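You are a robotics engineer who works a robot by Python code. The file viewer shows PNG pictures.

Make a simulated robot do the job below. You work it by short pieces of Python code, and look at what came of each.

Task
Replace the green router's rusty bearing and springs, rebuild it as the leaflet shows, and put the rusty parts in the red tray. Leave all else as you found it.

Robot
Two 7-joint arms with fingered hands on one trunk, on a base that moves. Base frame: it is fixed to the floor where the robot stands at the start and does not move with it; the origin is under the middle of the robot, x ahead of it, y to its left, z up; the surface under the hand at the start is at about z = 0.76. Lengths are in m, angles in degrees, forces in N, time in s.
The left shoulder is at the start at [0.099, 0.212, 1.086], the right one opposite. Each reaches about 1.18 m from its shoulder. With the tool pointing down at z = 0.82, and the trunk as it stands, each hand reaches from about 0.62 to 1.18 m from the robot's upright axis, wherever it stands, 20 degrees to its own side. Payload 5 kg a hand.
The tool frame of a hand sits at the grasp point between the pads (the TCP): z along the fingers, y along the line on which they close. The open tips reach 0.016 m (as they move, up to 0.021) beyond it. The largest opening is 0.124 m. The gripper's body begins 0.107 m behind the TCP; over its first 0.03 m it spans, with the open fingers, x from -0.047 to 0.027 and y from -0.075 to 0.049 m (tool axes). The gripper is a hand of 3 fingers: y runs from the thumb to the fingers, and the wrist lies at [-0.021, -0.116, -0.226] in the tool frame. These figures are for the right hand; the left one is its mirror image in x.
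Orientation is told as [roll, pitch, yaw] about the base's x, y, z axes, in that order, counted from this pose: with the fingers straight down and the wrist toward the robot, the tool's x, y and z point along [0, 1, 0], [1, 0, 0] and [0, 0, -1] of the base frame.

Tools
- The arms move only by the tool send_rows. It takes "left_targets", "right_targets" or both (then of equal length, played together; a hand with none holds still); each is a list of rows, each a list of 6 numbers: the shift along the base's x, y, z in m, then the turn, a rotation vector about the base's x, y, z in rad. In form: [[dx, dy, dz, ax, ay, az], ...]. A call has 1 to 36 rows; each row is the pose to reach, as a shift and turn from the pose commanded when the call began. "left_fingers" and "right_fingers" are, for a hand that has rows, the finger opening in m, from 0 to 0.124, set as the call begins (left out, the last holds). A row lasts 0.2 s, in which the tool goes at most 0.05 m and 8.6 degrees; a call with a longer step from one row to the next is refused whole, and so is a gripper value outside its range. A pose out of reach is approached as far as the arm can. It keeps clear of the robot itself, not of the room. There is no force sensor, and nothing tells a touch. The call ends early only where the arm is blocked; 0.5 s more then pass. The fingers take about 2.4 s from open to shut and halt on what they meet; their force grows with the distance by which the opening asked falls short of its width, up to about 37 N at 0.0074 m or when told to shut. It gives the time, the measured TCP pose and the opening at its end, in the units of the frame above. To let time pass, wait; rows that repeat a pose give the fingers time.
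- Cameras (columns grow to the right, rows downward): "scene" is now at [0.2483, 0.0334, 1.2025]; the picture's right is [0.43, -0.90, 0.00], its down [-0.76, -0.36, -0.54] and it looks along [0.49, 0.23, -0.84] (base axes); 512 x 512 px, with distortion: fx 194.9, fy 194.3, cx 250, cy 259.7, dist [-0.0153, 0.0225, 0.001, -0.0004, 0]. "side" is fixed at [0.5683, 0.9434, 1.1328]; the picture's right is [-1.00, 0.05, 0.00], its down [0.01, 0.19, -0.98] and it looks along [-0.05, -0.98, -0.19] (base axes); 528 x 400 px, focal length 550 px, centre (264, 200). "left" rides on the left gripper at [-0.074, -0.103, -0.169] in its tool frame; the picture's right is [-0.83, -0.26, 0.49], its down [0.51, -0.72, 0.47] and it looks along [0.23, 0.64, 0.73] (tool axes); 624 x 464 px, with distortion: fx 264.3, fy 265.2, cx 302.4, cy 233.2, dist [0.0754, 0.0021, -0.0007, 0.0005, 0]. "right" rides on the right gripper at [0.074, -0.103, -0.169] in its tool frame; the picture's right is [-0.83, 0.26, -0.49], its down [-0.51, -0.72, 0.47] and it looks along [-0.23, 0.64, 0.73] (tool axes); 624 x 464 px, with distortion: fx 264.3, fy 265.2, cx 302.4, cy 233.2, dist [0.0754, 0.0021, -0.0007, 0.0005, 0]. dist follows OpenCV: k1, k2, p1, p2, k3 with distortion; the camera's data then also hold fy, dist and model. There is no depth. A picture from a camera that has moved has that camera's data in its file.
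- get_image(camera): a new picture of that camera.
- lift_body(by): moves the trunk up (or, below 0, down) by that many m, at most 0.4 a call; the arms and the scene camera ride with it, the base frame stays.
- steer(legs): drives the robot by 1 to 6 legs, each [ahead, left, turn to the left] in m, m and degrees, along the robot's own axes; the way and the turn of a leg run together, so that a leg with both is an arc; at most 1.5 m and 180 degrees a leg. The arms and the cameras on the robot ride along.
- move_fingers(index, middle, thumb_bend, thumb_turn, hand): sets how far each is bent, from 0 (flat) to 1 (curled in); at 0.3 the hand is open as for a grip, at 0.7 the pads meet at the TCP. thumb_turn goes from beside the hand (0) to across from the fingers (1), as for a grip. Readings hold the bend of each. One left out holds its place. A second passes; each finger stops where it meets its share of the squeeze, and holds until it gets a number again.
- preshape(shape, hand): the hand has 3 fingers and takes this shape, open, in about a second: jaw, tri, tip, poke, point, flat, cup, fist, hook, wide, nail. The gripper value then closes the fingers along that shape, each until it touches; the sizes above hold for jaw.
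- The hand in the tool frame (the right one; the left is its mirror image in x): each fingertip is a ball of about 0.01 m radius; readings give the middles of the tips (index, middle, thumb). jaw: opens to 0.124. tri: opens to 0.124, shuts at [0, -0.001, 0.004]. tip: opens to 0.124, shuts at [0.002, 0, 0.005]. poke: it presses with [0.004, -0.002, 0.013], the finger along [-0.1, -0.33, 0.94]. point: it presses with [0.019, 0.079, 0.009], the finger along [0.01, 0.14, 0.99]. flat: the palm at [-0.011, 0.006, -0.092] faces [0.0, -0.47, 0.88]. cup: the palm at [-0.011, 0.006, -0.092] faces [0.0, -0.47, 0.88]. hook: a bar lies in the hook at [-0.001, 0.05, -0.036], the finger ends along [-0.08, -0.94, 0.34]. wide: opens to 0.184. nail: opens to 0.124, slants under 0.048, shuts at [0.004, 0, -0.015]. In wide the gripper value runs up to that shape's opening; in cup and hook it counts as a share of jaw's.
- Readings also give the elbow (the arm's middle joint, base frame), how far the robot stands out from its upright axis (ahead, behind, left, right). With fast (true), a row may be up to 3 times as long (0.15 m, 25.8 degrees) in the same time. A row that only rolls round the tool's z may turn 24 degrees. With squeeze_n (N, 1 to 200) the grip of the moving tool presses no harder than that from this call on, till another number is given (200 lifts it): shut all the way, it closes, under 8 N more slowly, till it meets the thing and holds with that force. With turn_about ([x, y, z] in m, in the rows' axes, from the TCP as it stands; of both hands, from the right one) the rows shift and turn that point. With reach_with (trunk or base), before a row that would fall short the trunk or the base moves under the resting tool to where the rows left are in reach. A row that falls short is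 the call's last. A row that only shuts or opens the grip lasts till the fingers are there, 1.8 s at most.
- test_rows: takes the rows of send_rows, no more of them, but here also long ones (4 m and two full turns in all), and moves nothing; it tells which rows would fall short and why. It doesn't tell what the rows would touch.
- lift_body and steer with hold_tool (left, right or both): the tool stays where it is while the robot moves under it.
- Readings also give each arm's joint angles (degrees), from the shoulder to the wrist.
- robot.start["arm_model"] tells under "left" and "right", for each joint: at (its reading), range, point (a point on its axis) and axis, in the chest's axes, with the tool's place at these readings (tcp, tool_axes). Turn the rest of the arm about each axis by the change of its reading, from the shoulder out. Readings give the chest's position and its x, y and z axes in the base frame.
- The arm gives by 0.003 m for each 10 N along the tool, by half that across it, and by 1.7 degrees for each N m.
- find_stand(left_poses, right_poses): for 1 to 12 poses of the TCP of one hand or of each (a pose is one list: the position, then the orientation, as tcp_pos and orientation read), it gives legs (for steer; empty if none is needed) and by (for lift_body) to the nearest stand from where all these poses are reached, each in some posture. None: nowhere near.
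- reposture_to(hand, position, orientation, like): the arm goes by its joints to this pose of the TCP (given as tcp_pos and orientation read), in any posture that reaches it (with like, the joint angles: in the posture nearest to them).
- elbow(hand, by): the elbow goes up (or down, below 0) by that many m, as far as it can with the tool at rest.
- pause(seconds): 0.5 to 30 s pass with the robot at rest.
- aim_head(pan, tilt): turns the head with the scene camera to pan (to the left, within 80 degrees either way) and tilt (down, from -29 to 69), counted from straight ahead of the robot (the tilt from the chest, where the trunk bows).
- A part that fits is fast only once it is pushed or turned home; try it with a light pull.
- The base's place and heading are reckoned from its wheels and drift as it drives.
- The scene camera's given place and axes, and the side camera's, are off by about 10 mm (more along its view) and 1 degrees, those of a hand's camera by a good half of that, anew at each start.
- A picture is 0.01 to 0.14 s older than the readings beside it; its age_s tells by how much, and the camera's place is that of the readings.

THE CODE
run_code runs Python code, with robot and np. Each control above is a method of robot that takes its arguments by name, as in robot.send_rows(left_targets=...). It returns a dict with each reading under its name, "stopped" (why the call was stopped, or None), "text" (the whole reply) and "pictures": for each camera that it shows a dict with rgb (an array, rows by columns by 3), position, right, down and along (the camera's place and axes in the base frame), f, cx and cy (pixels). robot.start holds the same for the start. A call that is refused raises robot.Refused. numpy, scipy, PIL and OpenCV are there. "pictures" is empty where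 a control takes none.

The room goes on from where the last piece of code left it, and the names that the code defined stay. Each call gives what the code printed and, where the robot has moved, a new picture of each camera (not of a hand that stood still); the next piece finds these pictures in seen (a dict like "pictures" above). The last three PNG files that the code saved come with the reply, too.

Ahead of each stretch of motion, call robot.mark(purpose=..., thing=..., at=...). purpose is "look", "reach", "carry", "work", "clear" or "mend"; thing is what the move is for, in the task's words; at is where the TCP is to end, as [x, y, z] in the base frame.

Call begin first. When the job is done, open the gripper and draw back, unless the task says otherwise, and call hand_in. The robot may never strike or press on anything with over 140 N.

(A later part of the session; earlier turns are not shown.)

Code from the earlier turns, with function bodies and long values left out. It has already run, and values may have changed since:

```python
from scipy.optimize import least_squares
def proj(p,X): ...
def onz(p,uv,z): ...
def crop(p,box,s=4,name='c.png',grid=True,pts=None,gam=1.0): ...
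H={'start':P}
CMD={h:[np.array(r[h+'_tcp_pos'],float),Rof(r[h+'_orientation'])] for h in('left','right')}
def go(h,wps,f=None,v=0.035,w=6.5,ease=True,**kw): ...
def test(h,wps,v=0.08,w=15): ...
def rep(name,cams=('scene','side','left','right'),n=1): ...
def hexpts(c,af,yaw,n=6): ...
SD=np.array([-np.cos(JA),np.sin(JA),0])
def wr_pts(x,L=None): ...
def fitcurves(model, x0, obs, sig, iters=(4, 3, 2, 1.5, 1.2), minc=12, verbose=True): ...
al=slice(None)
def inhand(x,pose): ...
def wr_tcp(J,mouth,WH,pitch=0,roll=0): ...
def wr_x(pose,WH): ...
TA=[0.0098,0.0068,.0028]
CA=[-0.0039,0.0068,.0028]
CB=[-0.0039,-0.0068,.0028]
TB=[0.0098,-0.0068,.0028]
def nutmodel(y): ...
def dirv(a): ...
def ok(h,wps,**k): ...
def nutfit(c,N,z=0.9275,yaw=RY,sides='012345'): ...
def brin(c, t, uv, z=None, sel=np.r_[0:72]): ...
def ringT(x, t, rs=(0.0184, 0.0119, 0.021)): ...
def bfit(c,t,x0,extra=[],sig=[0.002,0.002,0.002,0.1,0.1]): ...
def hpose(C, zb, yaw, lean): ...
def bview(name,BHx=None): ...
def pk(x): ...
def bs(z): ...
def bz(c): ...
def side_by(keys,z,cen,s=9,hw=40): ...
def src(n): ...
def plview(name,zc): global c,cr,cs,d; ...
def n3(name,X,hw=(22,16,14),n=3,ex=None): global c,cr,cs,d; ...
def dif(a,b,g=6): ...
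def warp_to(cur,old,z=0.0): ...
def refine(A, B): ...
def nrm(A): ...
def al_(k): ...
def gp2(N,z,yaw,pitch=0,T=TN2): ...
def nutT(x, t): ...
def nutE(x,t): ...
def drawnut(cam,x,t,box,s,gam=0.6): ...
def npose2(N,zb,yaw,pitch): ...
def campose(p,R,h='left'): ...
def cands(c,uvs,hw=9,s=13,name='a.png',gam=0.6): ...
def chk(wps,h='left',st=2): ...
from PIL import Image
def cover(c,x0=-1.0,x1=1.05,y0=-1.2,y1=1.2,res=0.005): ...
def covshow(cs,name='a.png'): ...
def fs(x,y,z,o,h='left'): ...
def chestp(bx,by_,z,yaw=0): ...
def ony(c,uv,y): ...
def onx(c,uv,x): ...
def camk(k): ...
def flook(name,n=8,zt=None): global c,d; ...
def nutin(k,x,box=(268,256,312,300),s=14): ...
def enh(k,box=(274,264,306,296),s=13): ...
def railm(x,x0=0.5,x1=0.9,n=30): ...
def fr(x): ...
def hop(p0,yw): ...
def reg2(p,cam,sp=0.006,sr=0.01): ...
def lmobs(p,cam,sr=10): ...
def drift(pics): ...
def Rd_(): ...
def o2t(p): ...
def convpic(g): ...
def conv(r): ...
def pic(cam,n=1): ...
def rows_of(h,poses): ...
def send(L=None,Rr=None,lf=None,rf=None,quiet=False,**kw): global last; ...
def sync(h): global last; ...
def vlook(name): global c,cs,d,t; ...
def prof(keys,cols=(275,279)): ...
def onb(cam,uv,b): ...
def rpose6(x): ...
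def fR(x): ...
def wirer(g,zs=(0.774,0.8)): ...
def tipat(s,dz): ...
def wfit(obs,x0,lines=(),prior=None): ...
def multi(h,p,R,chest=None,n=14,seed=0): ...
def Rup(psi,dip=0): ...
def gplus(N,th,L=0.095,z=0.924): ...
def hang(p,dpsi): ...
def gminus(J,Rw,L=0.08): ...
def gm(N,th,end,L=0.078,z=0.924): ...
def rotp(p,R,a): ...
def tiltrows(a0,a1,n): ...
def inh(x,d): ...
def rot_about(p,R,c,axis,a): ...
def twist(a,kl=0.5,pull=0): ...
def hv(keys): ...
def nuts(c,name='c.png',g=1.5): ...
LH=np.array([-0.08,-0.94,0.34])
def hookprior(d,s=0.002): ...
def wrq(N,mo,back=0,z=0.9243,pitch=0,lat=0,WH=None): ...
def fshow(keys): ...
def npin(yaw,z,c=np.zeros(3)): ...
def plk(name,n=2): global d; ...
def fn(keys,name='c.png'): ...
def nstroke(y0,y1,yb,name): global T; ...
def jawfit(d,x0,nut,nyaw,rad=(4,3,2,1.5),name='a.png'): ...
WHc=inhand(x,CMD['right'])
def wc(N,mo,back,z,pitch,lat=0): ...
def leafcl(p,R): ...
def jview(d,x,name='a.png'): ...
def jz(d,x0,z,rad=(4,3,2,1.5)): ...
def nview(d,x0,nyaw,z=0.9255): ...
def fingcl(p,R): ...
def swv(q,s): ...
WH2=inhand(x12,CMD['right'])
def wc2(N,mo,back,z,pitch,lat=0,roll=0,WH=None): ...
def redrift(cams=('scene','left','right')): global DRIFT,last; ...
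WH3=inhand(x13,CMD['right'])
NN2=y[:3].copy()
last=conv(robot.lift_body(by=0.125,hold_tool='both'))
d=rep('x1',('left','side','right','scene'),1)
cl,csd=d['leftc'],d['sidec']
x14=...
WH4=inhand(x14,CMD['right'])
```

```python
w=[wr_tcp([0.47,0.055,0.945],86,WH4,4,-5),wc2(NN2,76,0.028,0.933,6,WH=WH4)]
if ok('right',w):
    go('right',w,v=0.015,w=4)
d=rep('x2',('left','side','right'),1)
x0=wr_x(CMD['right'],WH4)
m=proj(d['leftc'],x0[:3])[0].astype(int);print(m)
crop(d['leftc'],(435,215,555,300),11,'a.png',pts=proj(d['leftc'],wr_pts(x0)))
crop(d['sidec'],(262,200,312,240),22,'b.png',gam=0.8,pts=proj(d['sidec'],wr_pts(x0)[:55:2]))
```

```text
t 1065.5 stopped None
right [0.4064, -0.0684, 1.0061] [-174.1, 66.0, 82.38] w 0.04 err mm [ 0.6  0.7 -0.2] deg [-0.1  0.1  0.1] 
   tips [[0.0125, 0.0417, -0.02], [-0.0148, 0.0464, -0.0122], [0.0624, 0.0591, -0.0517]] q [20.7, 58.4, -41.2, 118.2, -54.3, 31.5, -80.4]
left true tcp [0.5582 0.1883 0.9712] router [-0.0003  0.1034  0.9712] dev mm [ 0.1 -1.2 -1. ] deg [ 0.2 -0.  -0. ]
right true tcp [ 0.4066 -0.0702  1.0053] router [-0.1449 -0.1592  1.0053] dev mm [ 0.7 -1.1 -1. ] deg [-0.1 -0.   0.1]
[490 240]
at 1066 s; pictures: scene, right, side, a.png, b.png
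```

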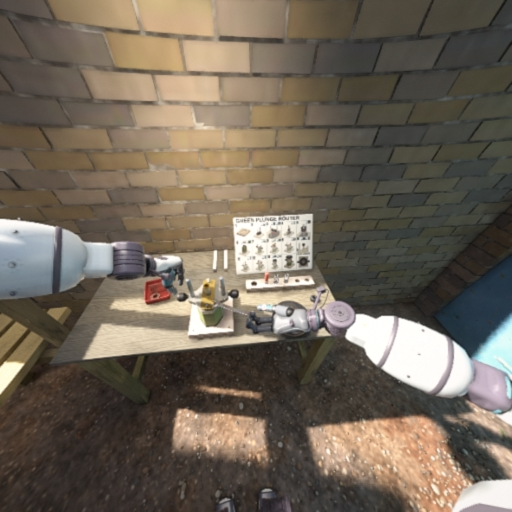

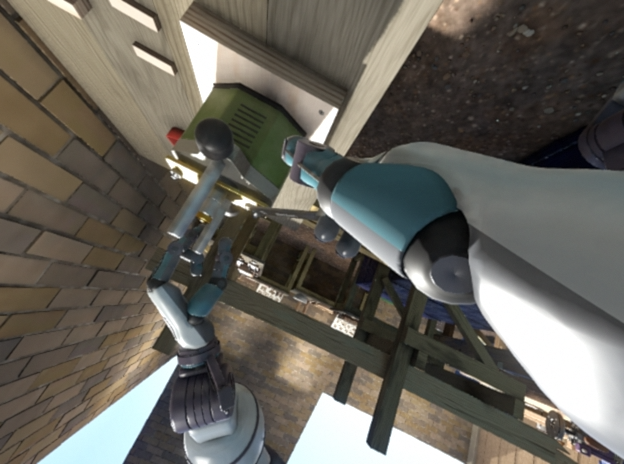

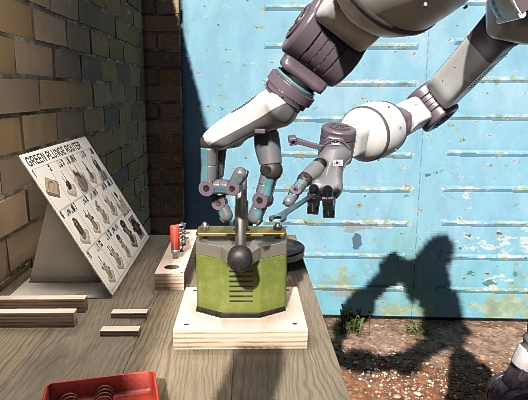

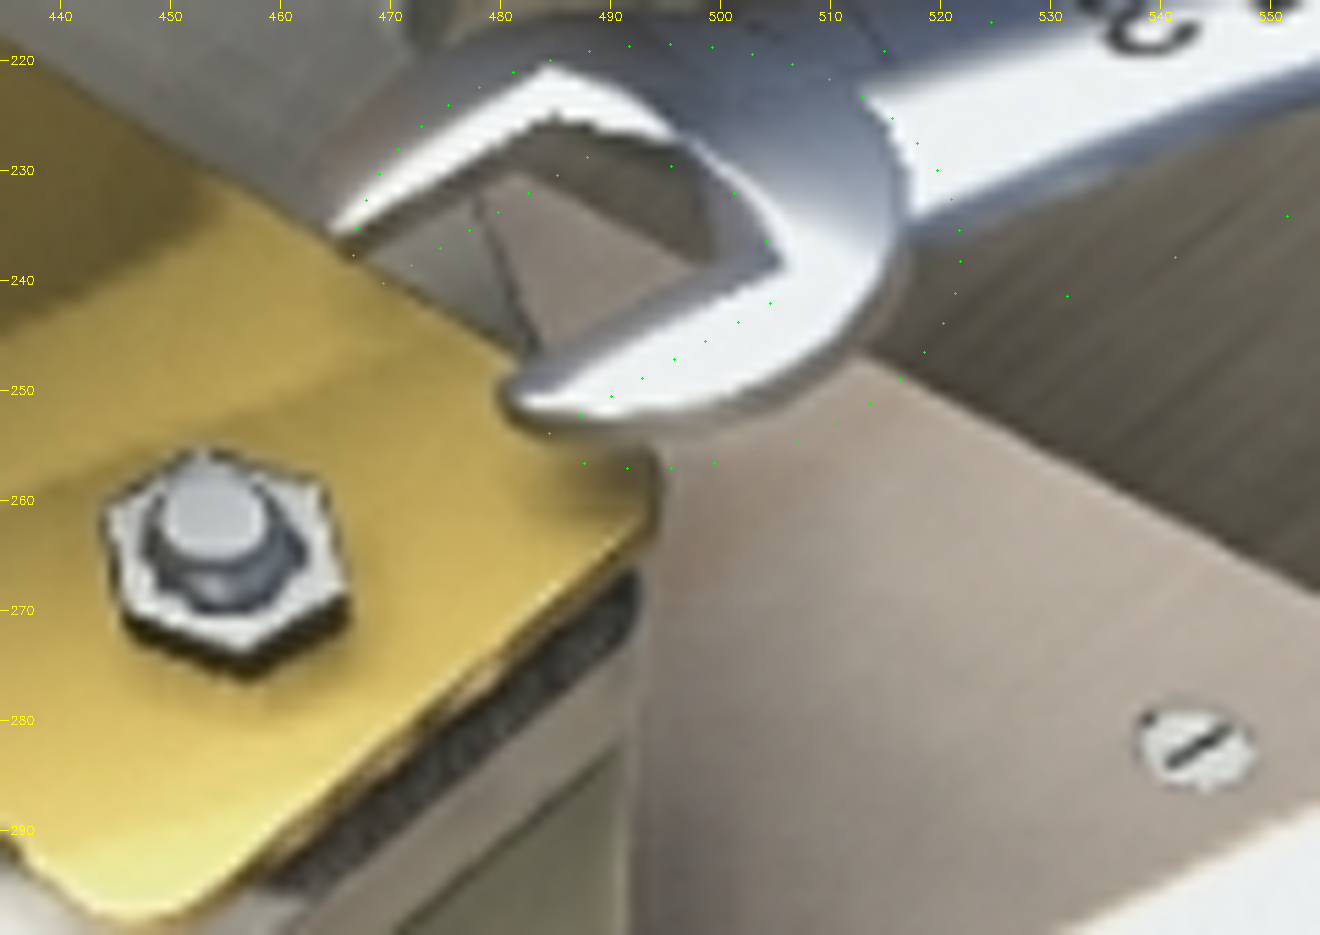

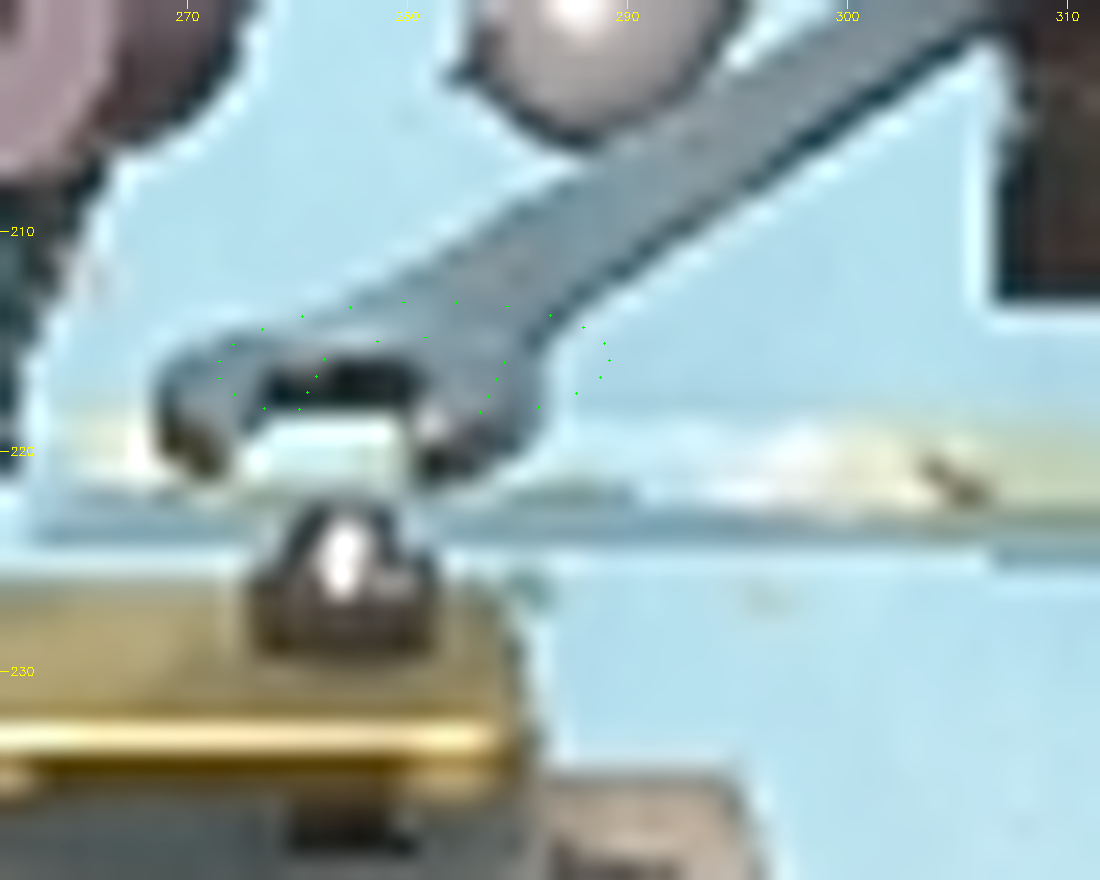

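```python
cl,csd=d['leftc'],d['sidec']
y=nutfit(cl,NN2,yaw=17.5)
print('side nut top model',proj(csd,y[:3]),'stud top',proj(csd,np.r_[y[:2],0.933]),'plate',proj(csd,np.r_[y[:2],0.921]))
dS=np.array([277.2,225.4])-proj(csd,y[:3])[0];print(dS)
x=wfit([(cl,(465,236),TB,.5),(cl,(484,225.3),CB,.5),(cl,(499.5,238.5),CA,.5),(cl,(480.5,250),TA,.5),(csd,np.array((272,218.6))-dS,TB,.5),(csd,np.array((280.5,218.4))-dS,TA,.5)],x0,prior=hookprior(d))
WH5=inhand(x,CMD['right']);v=x[:3]-y[:3];print('back %.1f lat %.1f'%(-(v@dirv(x[3]))*1e3,(v@dirv(x[3]+90))*1e3),y)
jview(d,x)
```

```text
fit n [6, 6, 6, 6, 6, 6] med px 0.33
nut [-0.0594 -0.0001  0.9275] 14.914105542180915
side nut top model [[277.8462 225.0988]] stud top [[277.8795 221.7439]] plate [[277.8072 229.038 ]]
[-0.6462  0.3012]
[ 0.4939  0.0586  0.933  75.5881  6.8131 -1.4339] [ 0.9  1.1 -0.4 -0.5  0.5 -0.6 -0.9 -0.   0.3 -0.5 -0.3  0.5  0.2  0.8 -0.3]
back 27.6 lat -4.6 [ 0.4963  0.0865  0.9275 13.3641]
at 1066 s; pictures: a.png
```

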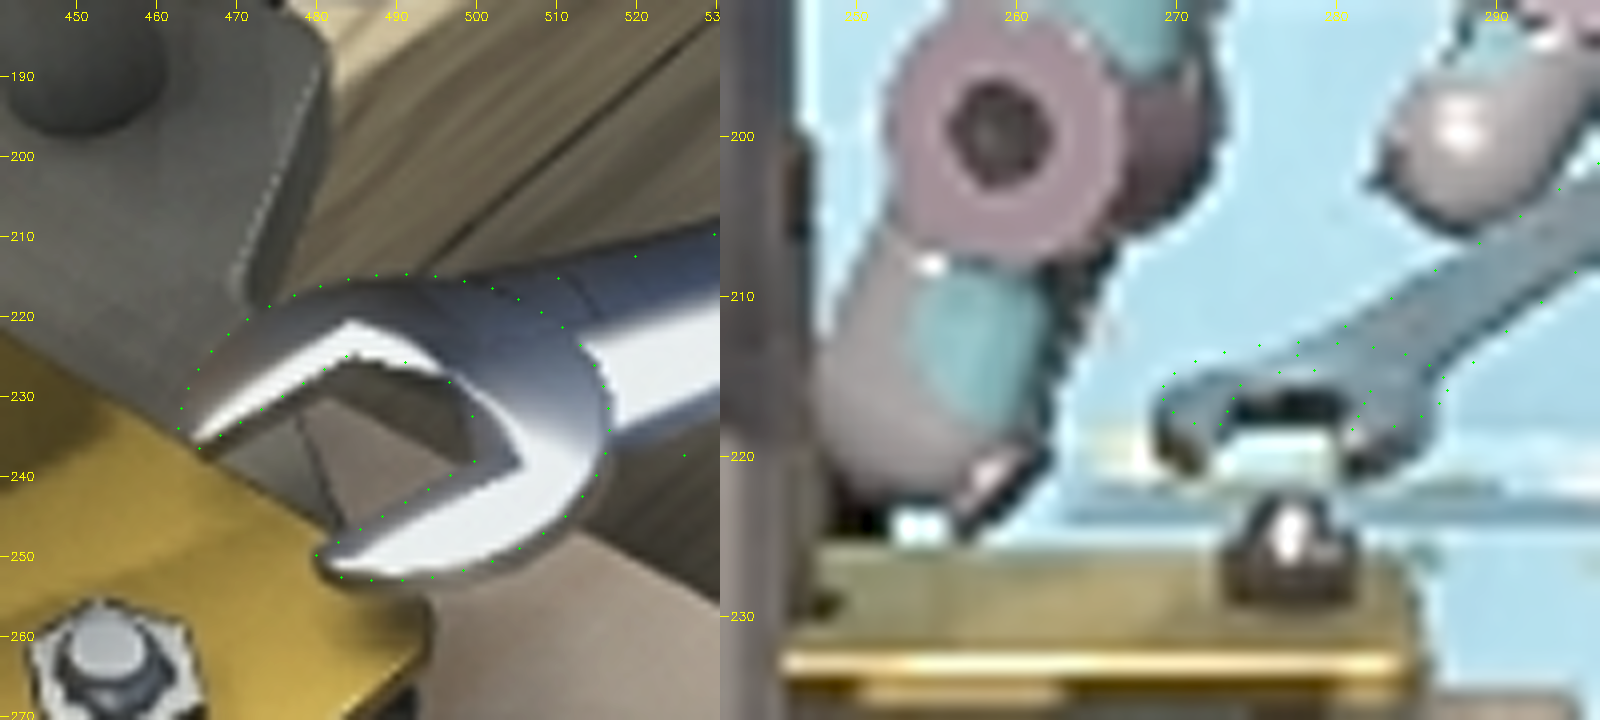

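```python
P=onz(cl,np.array([(463.5,259),(465.8,268.3),(456.5,273.2),(446,270),(444,261.5)]),0.9275);c_=y[:3];a=np.degrees(np.arctan2(P[:,1]-c_[1],P[:,0]-c_[0]));print(a%60,np.linalg.norm((P-c_)[:,:2],axis=1))
NN3=np.r_[y[:2],0]
w=[wc2(NN3,76,0.022,0.9275,6,WH=WH5),wc2(NN3,76,0.016,0.9245,6,WH=WH5)]
if ok('right',w):
    go('right',w,v=0.005,w=2)
d=rep('x3',('left','side','right'),1)
x0=wr_x(CMD['right'],WH5)
def nview2(d,x0,N,nyaw,z=None,name='a.png'):
    cl=d['leftc'];x=jz(d,x0,x0[2] if z is None else z)
    y=fitcurves(lambda v:nutmodel(np.r_[v[0],v[1],0.9275,v[2]]),np.r_[N[:2],nyaw],[(cl,k,al) for k in '012345'],[.001,.001,4],iters=(1.5,1.2),minc=15,verbose=False);y=np.r_[y[:2],0.9275,y[2]]
    v=x[:3]-y[:3];print('jaw',x.round(4),'nut',y[:2].round(4),'nut yaw',y[3].round(1),'back %.1f lat %.1f'%(-(v@dirv(x[3]))*1e3,(v@dirv(x[3]+90))*1e3))
    csd=d['sidec'];P=wr_pts(x)
    m=proj(cl,(x[:3]+y[:3])/2)[0].astype(int);A=crop(cl,(m[0]-40,m[1]-36,m[0]+40,m[1]+36),10,None,gam=1.0,pts=np.vstack([proj(cl,P),proj(cl,hexpts(y[:3],0.013,y[3],4))]))
    m=proj(csd,y[:3])[0].astype(int);B=crop(csd,(m[0]-15,m[1]-22,m[0]+25,m[1]+14),20,None,gam=0.8,pts=proj(csd,P[::2])+dS)
    h=min(A.shape[0],B.shape[0]);Image.fromarray(np.hstack([A[:h],B[:h]])).save(name);return x,y
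x,y=nview2(d,x0,NN3,16)
```

```text
[19.7356 18.3009 17.9797 18.4404 20.0749] [0.0072 0.0072 0.0067 0.0071 0.0072]
t 1067.0 stopped None
right [0.4056, -0.0605, 0.9956] [-172.1, 64.7, 84.38] w 0.0403 err mm [-0.3 -1.6 -0.3] deg [-0.2 -0.   0. ] 
   tips [[0.0113, 0.042, -0.0202], [-0.0148, 0.0464, -0.0122], [0.0624, 0.0591, -0.0517]] q [20.2, 56.3, -41.5, 117.0, -53.9, 32.0, -81.4]
left true tcp [0.5581 0.1882 0.9715] router [-0.0004  0.1032  0.9715] dev mm [-0.1 -1.3 -0.8] deg [ 0.2 -0.1 -0. ]
right true tcp [ 0.4068 -0.0588  0.9949] router [-0.1449 -0.1478  0.9949] dev mm [ 0.9  0.1 -1. ] deg [-0.1 -0.2  0.1]
jaw [ 0.4895  0.0712  0.9245 79.3054  6.      0.    ] nut [0.4963 0.0866] nut yaw 13.4 back 16.3 lat 3.9
at 1067 s; pictures: scene, right, side, a.png
```

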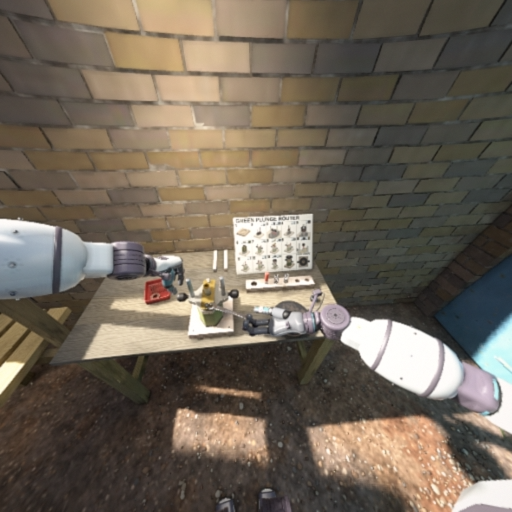

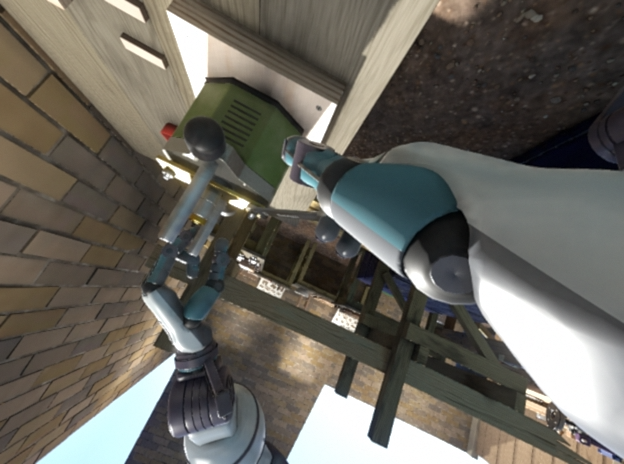

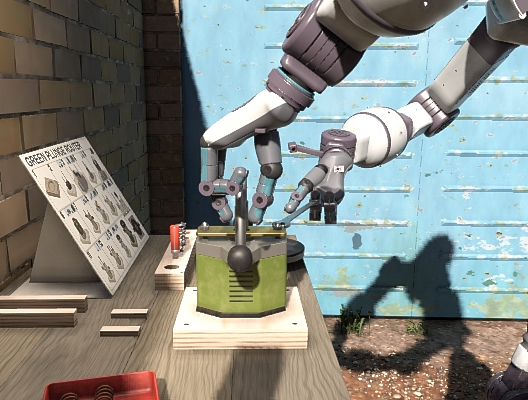

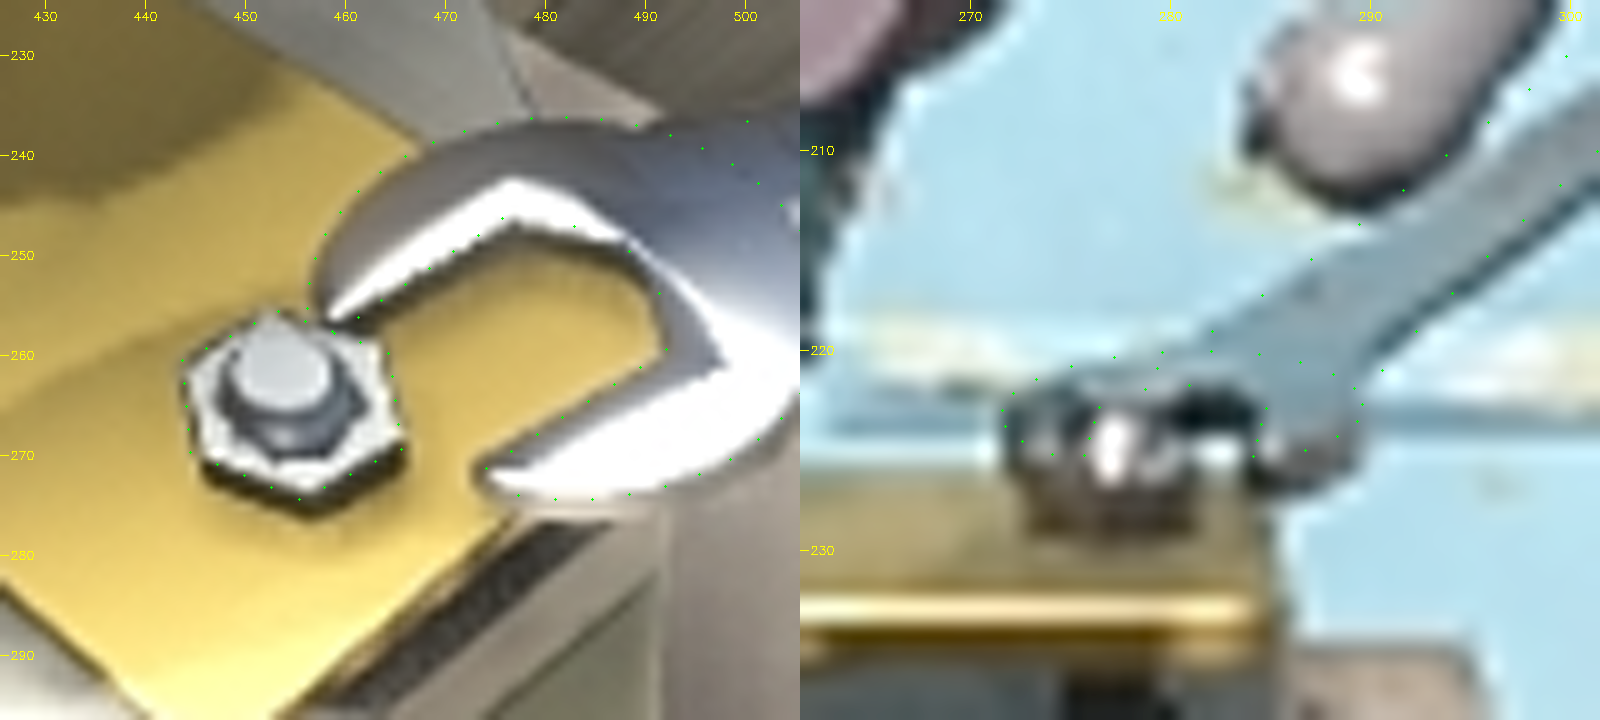

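```python
xa=np.r_[x[:3],78.3,6,0];WH6=inhand(xa,CMD['right']);NN3=np.r_[y[:2],0]
w=[wc2(NN3,78.5,0.0168,0.9243,6,WH=WH6,lat=0.0003),wc2(NN3,78.8,0.010,0.9240,6,WH=WH6,lat=0.0)]
if ok('right',w):
    go('right',w,v=0.004,w=2)
d=rep('x4',('left','side','right'),1)
x,y=nview2(d,wr_x(CMD['right'],WH6),NN3,18)
```

```text
t 1068.4 stopped None
right [0.4109, -0.0572, 0.9942] [-171.2, 65.5, 85.78] w 0.0397 err mm [-1.  -3.1 -1.2] deg [-0.9  0.4  0.1] 
   tips [[0.0119, 0.0419, -0.0209], [-0.0148, 0.0464, -0.0122], [0.0624, 0.0591, -0.0517]] q [21.9, 56.2, -42.7, 116.4, -55.1, 32.3, -79.6]
left true tcp [0.5577 0.1871 0.9719] router [-0.0008  0.1022  0.9719] dev mm [-0.5 -2.4 -0.3] deg [ 0.3 -0.1 -0. ]
right true tcp [ 0.4115 -0.058   0.9939] router [-0.1403 -0.1469  0.9939] dev mm [-0.4 -3.9 -1.5] deg [-0.9  0.4 -0.1]
jaw [ 0.4953  0.0808  0.924  74.2314  6.     -0.    ] nut [0.4974 0.087 ] nut yaw 19.4 back 6.6 lat 0.4
at 1069 s; pictures: scene, right, side, a.png
```

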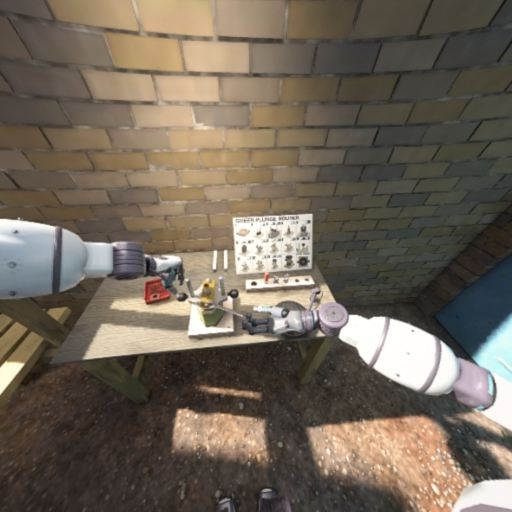

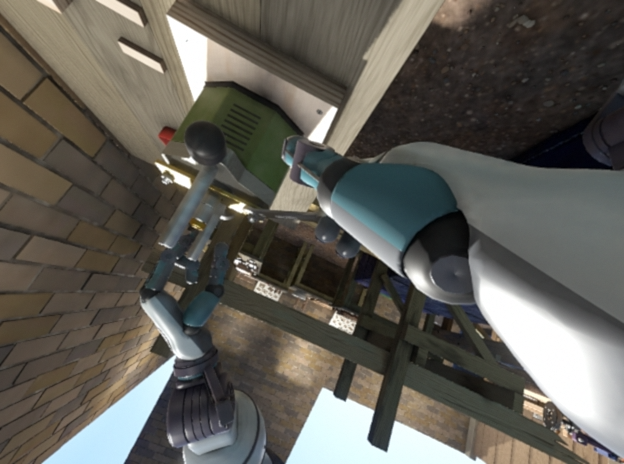

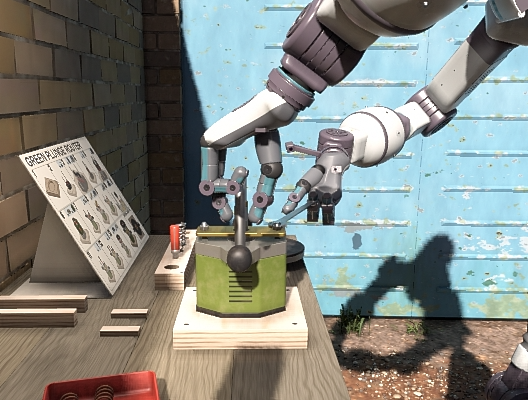

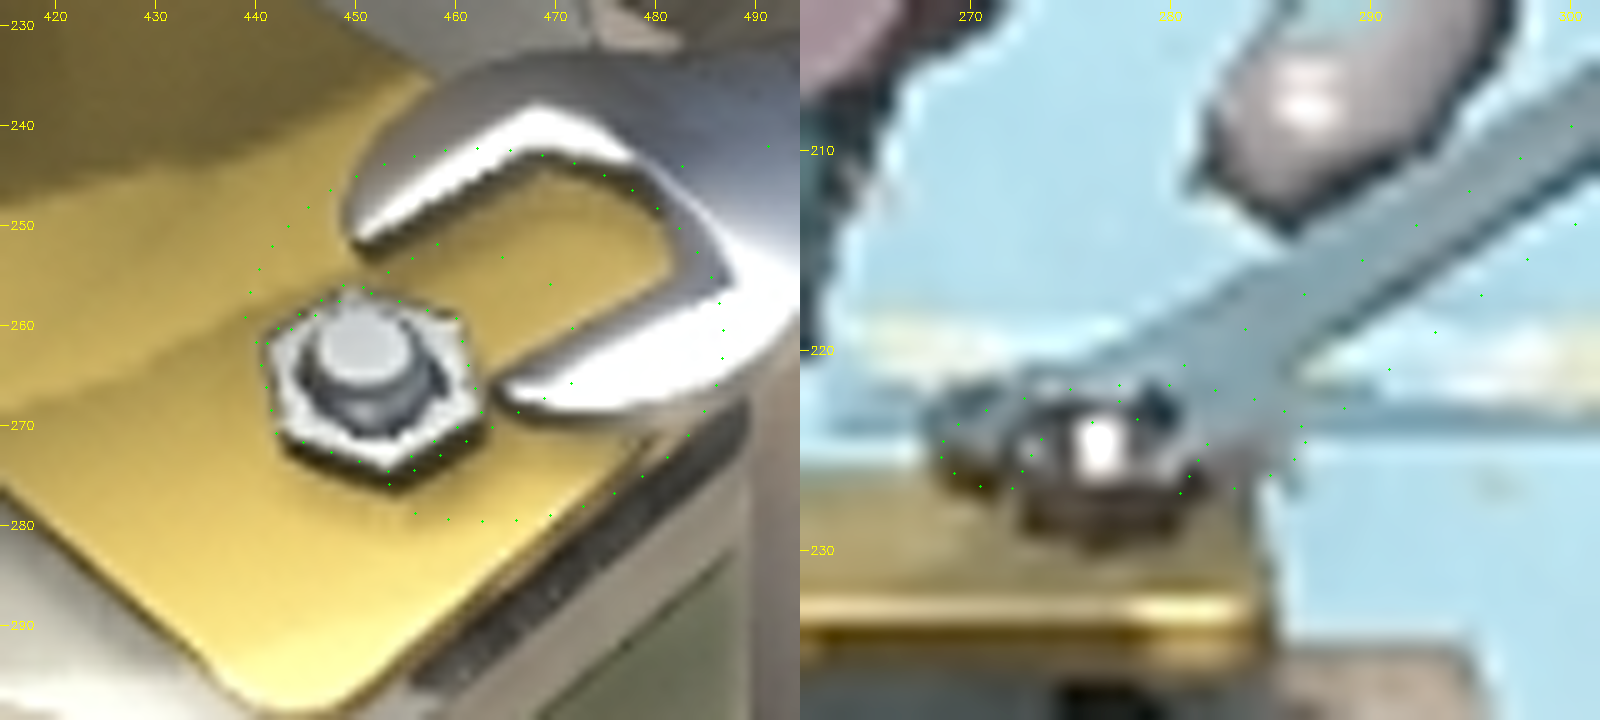

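```python
cl,csd=d['leftc'],d['sidec']
def jman(cl,uv,x0,z):
    f=lambda v:np.r_[v[0],v[1],z,v[2],x0[4],x0[5]]
    s=least_squares(lambda v:(proj(cl,wr_pts(f(v),np.array([TB,CB,CA,TA])))-np.array(uv)).ravel(),x0[[0,1,3]],x_scale=[.001,.001,1]);print(s.fun.round(1));return f(s.x)
for z in (0.924,0.9255):
    xm=jman(cl,[(450,251.7),(468,242.3),(482,254),(464,266)],x,z);v=xm[:3]-y[:3];print(xm,'back %.1f lat %.1f'%(-(v@dirv(79))*1e3,(v@dirv(169))*1e3))
print(proj(csd,wr_pts(xm,np.array([TB,TA])))+dS)
```

```text
[ 0.6  0.5 -0.4 -0.7 -0.   0.7 -0.1 -0.5]
[ 0.4959  0.0702  0.924  76.035   6.     -0.    ] back 16.8 lat -1.7
[ 0.5  0.5 -0.4 -0.8  0.1  0.7 -0.2 -0.4]
[ 0.4954  0.0707  0.9255 76.0295  6.     -0.    ] back 16.4 lat -1.2
[[271.7201 224.5339]
 [280.0561 224.7085]]
at 1069 s; pictures: none, as the robot has not moved
```

```python
w=[wc2(NN3,79,0.0145,0.9240,6,WH=WH6,lat=0.0008),wc2(NN3,79.5,0.0145,0.9240,6,WH=WH6,lat=0.0018),wc2(NN3,79.5,0.009,0.9238,6,WH=WH6,lat=0.0018)]
robot.mark(purpose='mend',thing='near M8 nut (seat the wrench jaw)',at=w[-1][0].tolist())
if ok('right',w):
    go('right',w,v=0.003,w=2)
d=rep('x5',('left','side','right'),1)
x,y=nview2(d,wr_x(CMD['right'],WH6)+np.r_[0.0018,-0.002,0,-2,0,0],NN3,18)
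```

```text
t 1070.2 stopped None
right [0.4113, -0.0577, 0.9944] [-170.5, 65.6, 86.88] w 0.04 err mm [-0.8 -3.9 -0.8] deg [-1.   0.7 -0.1] 
   tips [[0.0116, 0.042, -0.0201], [-0.0148, 0.0464, -0.0122], [0.0624, 0.0591, -0.0517]] q [22.3, 56.2, -42.8, 116.1, -55.0, 33.2, -79.3]
left true tcp [0.5575 0.1868 0.972 ] router [-0.001   0.1018  0.972 ] dev mm [-0.7 -2.7 -0.2] deg [ 0.3 -0.1 -0. ]
right true tcp [ 0.4113 -0.058   0.9938] router [-0.1405 -0.1468  0.9938] dev mm [-0.8 -4.2 -1.4] deg [-1.1  0.6 -0.2]
jaw [ 0.4951  0.0805  0.9238 74.1929  6.      0.    ] nut [0.4967 0.0866] nut yaw 16.7 back 6.3 lat -0.1
at 1070 s; pictures: scene, side, a.png
```

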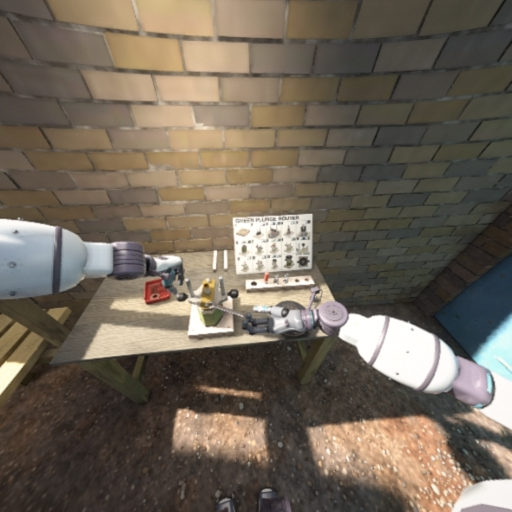

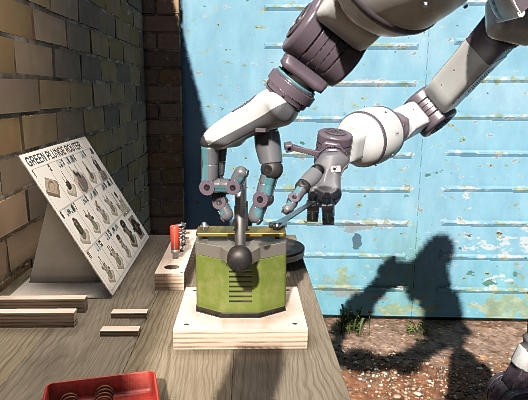

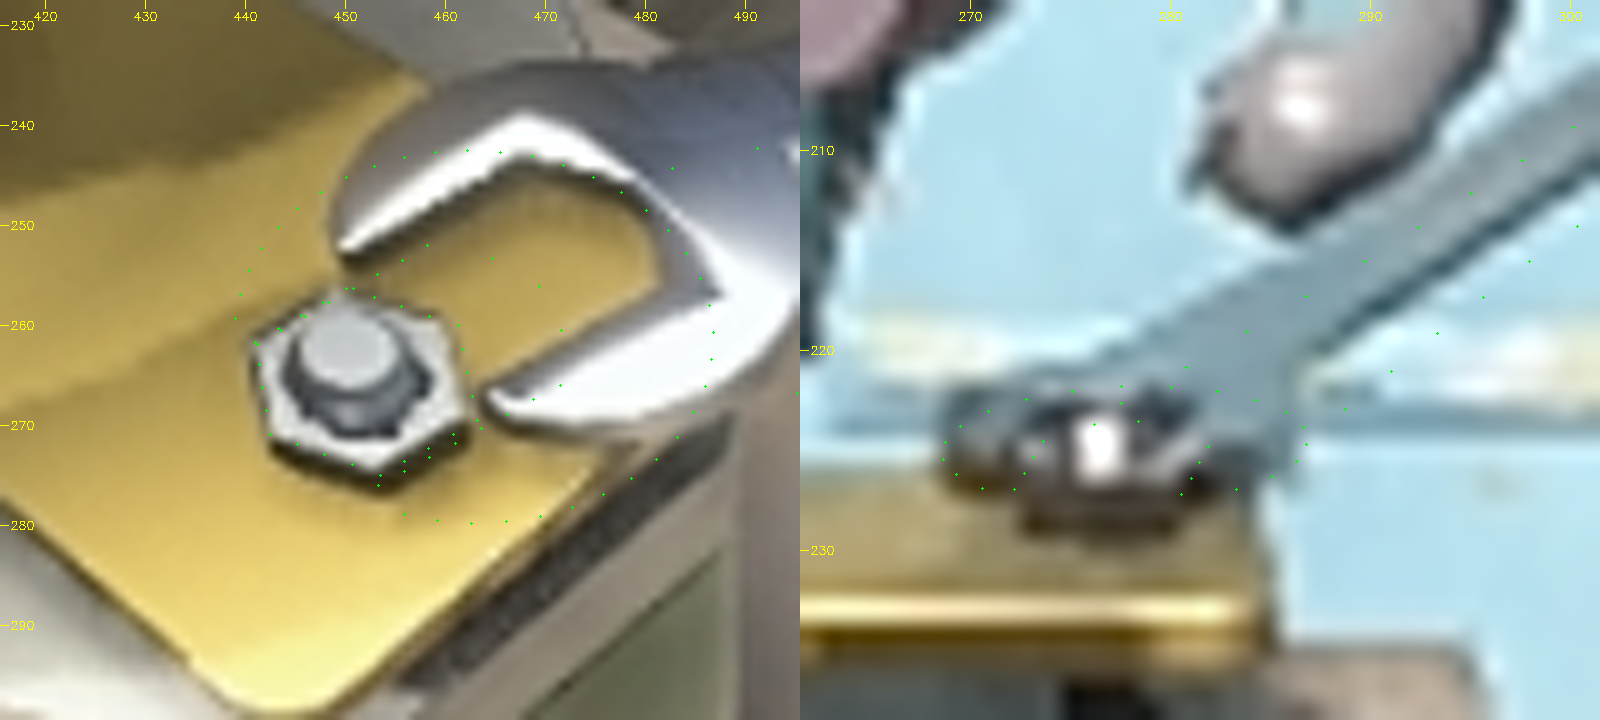

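```python
w=[wc2(NN3,79.5,0.0185,0.9240,6,WH=WH6,lat=0.0018),wc2(NN3,80,0.0185,0.9240,6,WH=WH6,lat=0.003)]
if ok('right',w):
    go('right',w,v=0.004,w=2)
d=rep('x6',('left','side','right'),1)
x,y=nview2(d,wr_x(CMD['right'],WH6)+np.r_[0.003,-0.001,0,-2,0,0],NN3,18)
```

```text
t 1071.6 stopped None
right [0.4105, -0.0653, 0.9954] [-171.3, 64.3, 86.78] w 0.0399 err mm [ 0.  -1.6  0. ] deg [ 0.2  0.3 -0. ] 
   tips [[0.0119, 0.0438, -0.0195], [-0.0148, 0.0464, -0.0122], [0.0624, 0.0591, -0.0517]] q [20.8, 55.8, -40.7, 115.2, -52.5, 35.3, -82.2]
left true tcp [0.5581 0.1881 0.9711] router [-0.0004  0.1031  0.9711] dev mm [-0.1 -1.4 -1.1] deg [ 0.2 -0.1 -0. ]
right true tcp [ 0.4112 -0.0646  0.9956] router [-0.1404 -0.1534  0.9956] dev mm [ 0.7 -0.9  0.2] deg [ 0.1  0.2 -0. ]
jaw [ 0.4943  0.0681  0.924  79.7474  6.      0.    ] nut [0.4968 0.0869] nut yaw 8.2 back 18.9 lat -0.9
at 1072 s; pictures: scene, right, side, a.png
```

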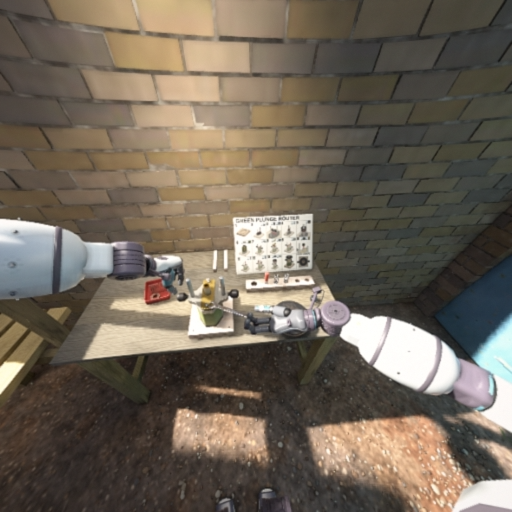

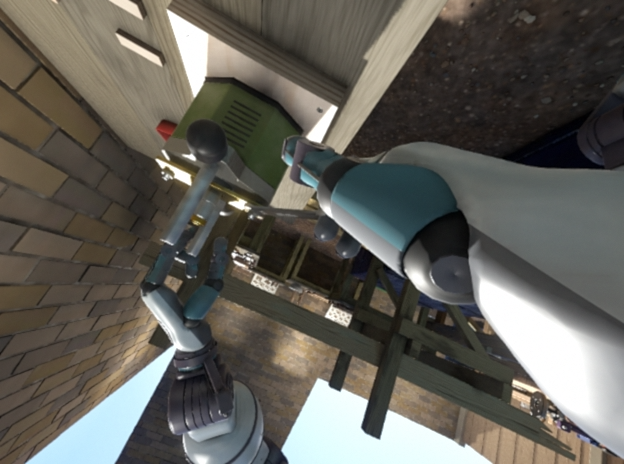

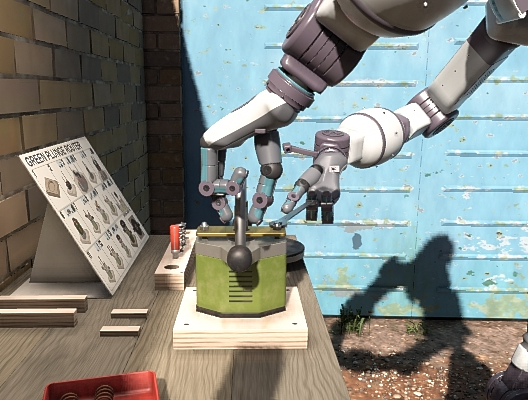

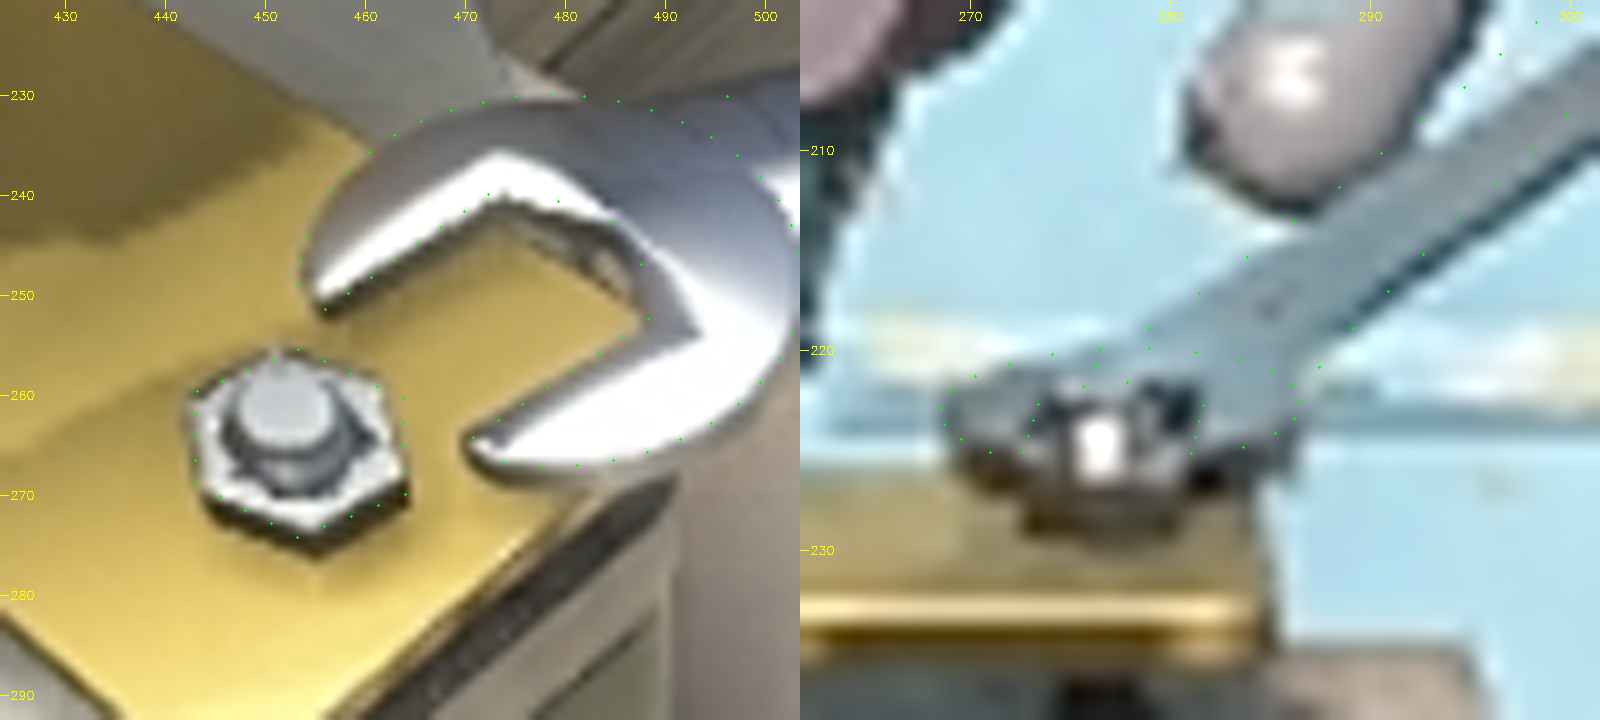

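```python
w=[wc2(NN3,78.5,0.0175,0.9238,6,WH=WH6,lat=0.0041),wc2(NN3,78.5,0.012,0.9238,6,WH=WH6,lat=0.0041)]
if ok('right',w):
    go('right',w,v=0.003,w=2)
d=rep('x7',('left','side','right'),1)
x,y=nview2(d,wr_x(CMD['right'],WH6)+np.r_[0.004,-0.001,0,0,0,0],NN3,18)
```

```text
t 1073.3 stopped None
right [0.4058, -0.0549, 0.9939] [-171.8, 64.8, 84.98] w 0.04 err mm [-1.  -0.1 -1.3] deg [-0.3  0.1  0.1] 
   tips [[0.0122, 0.0407, -0.02], [-0.0148, 0.0464, -0.0122], [0.0624, 0.0591, -0.0517]] q [20.6, 55.8, -41.9, 116.7, -54.6, 32.2, -80.8]
left true tcp [0.5582 0.1878 0.9711] router [-0.0003  0.1028  0.9711] dev mm [ 0.  -1.8 -1.2] deg [ 0.2 -0.1 -0.1]
right true tcp [ 0.4063 -0.0555  0.9926] router [-0.1455 -0.1445  0.9926] dev mm [-0.5 -0.7 -2.6] deg [-0.1  0.   0.1]
jaw [ 0.4941  0.0729  0.9238 77.414   6.      0.    ] nut [0.4968 0.0868] nut yaw 17.7 back 14.1 lat -0.4
at 1073 s; pictures: scene, right, side, a.png
```

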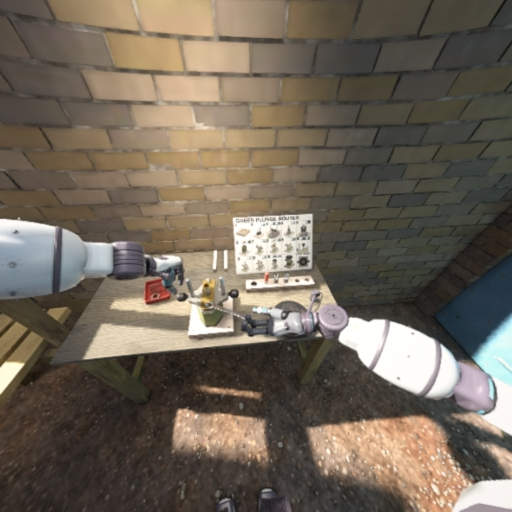

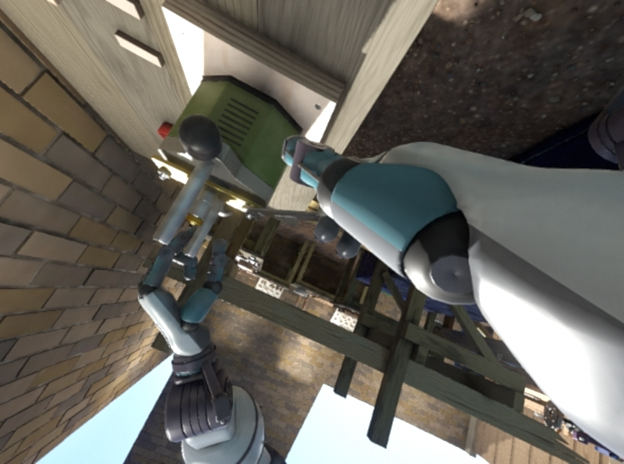

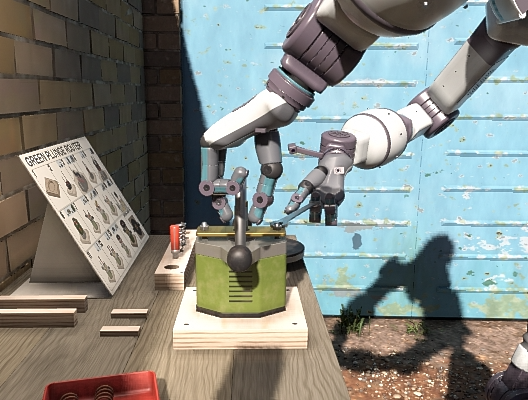

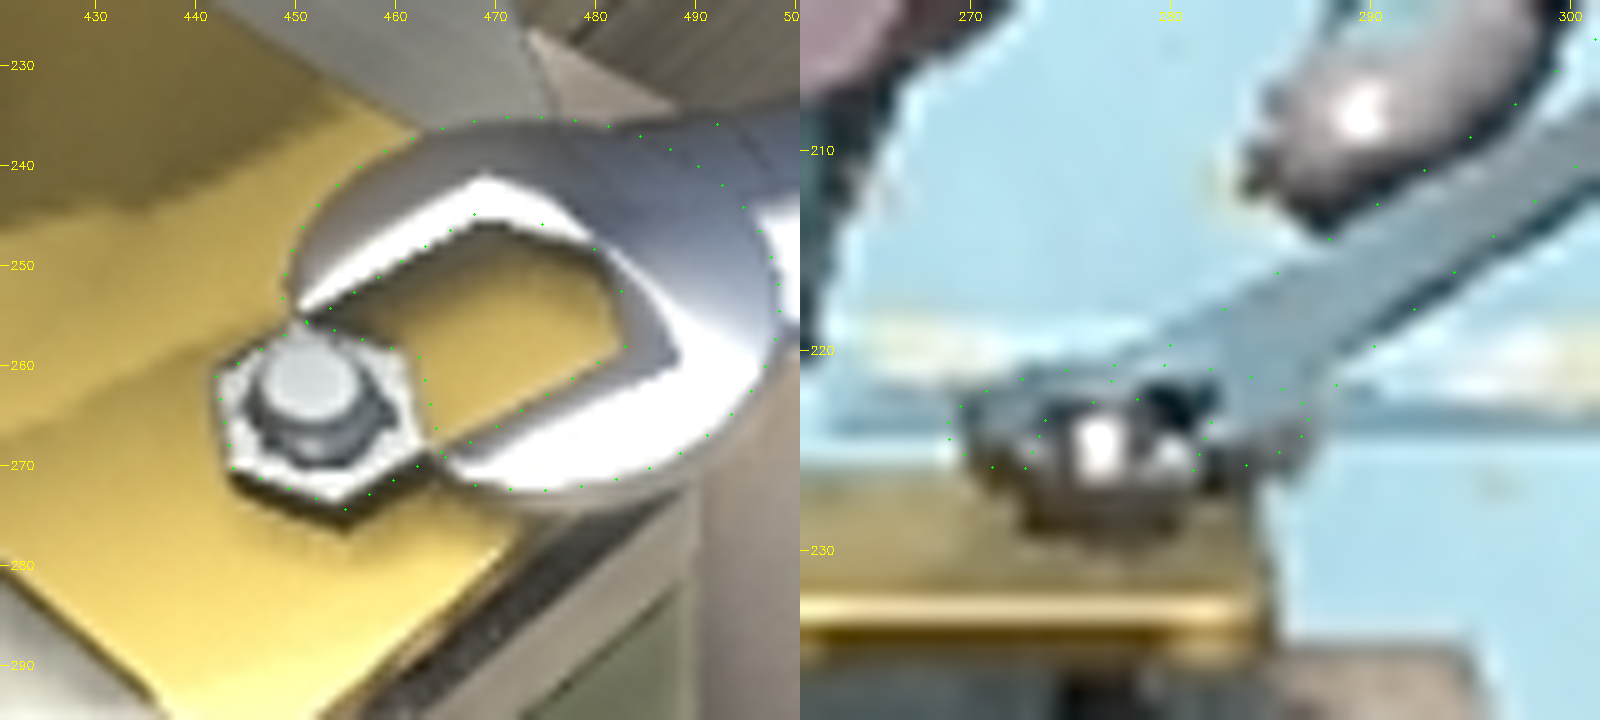

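```python
w=[wc2(NN3,78.5,0.0095,0.9236,6,WH=WH6,lat=0.0047),wc2(NN3,78.0,0.006,0.9234,6,WH=WH6,lat=0.0043)]
if ok('right',w):
    go('right',w,v=0.002,w=2)
d=rep('x8',('left','side','right'),1)
x,y=nview2(d,wr_x(CMD['right'],WH6)+np.r_[0.004,-0.002,0,0,0,0],NN3,18)
```

```text
t 1074.7 stopped None
right [0.4041, -0.0521, 0.9936] [-170.6, 65.2, 85.38] w 0.0396 err mm [-2.5 -4.  -1.2] deg [-0.6  0.6 -0.1] 
   tips [[0.0108, 0.0412, -0.0211], [-0.0148, 0.0464, -0.0122], [0.0624, 0.0591, -0.0517]] q [21.2, 56.2, -43.1, 117.4, -56.0, 30.6, -78.8]
left true tcp [0.5582 0.1869 0.972 ] router [-0.0003  0.102   0.972 ] dev mm [ 0.  -2.6 -0.3] deg [ 0.3 -0.  -0.1]
right true tcp [ 0.4053 -0.0529  0.9929] router [-0.1466 -0.1419  0.9929] dev mm [-1.3 -4.8 -1.9] deg [-0.7  0.5  0. ]
jaw [ 0.4948  0.0725  0.9234 75.0526  6.     -0.    ] nut [0.4973 0.0864] nut yaw 18.2 back 14.1 lat -1.1
at 1075 s; pictures: scene, right, side, a.png
```

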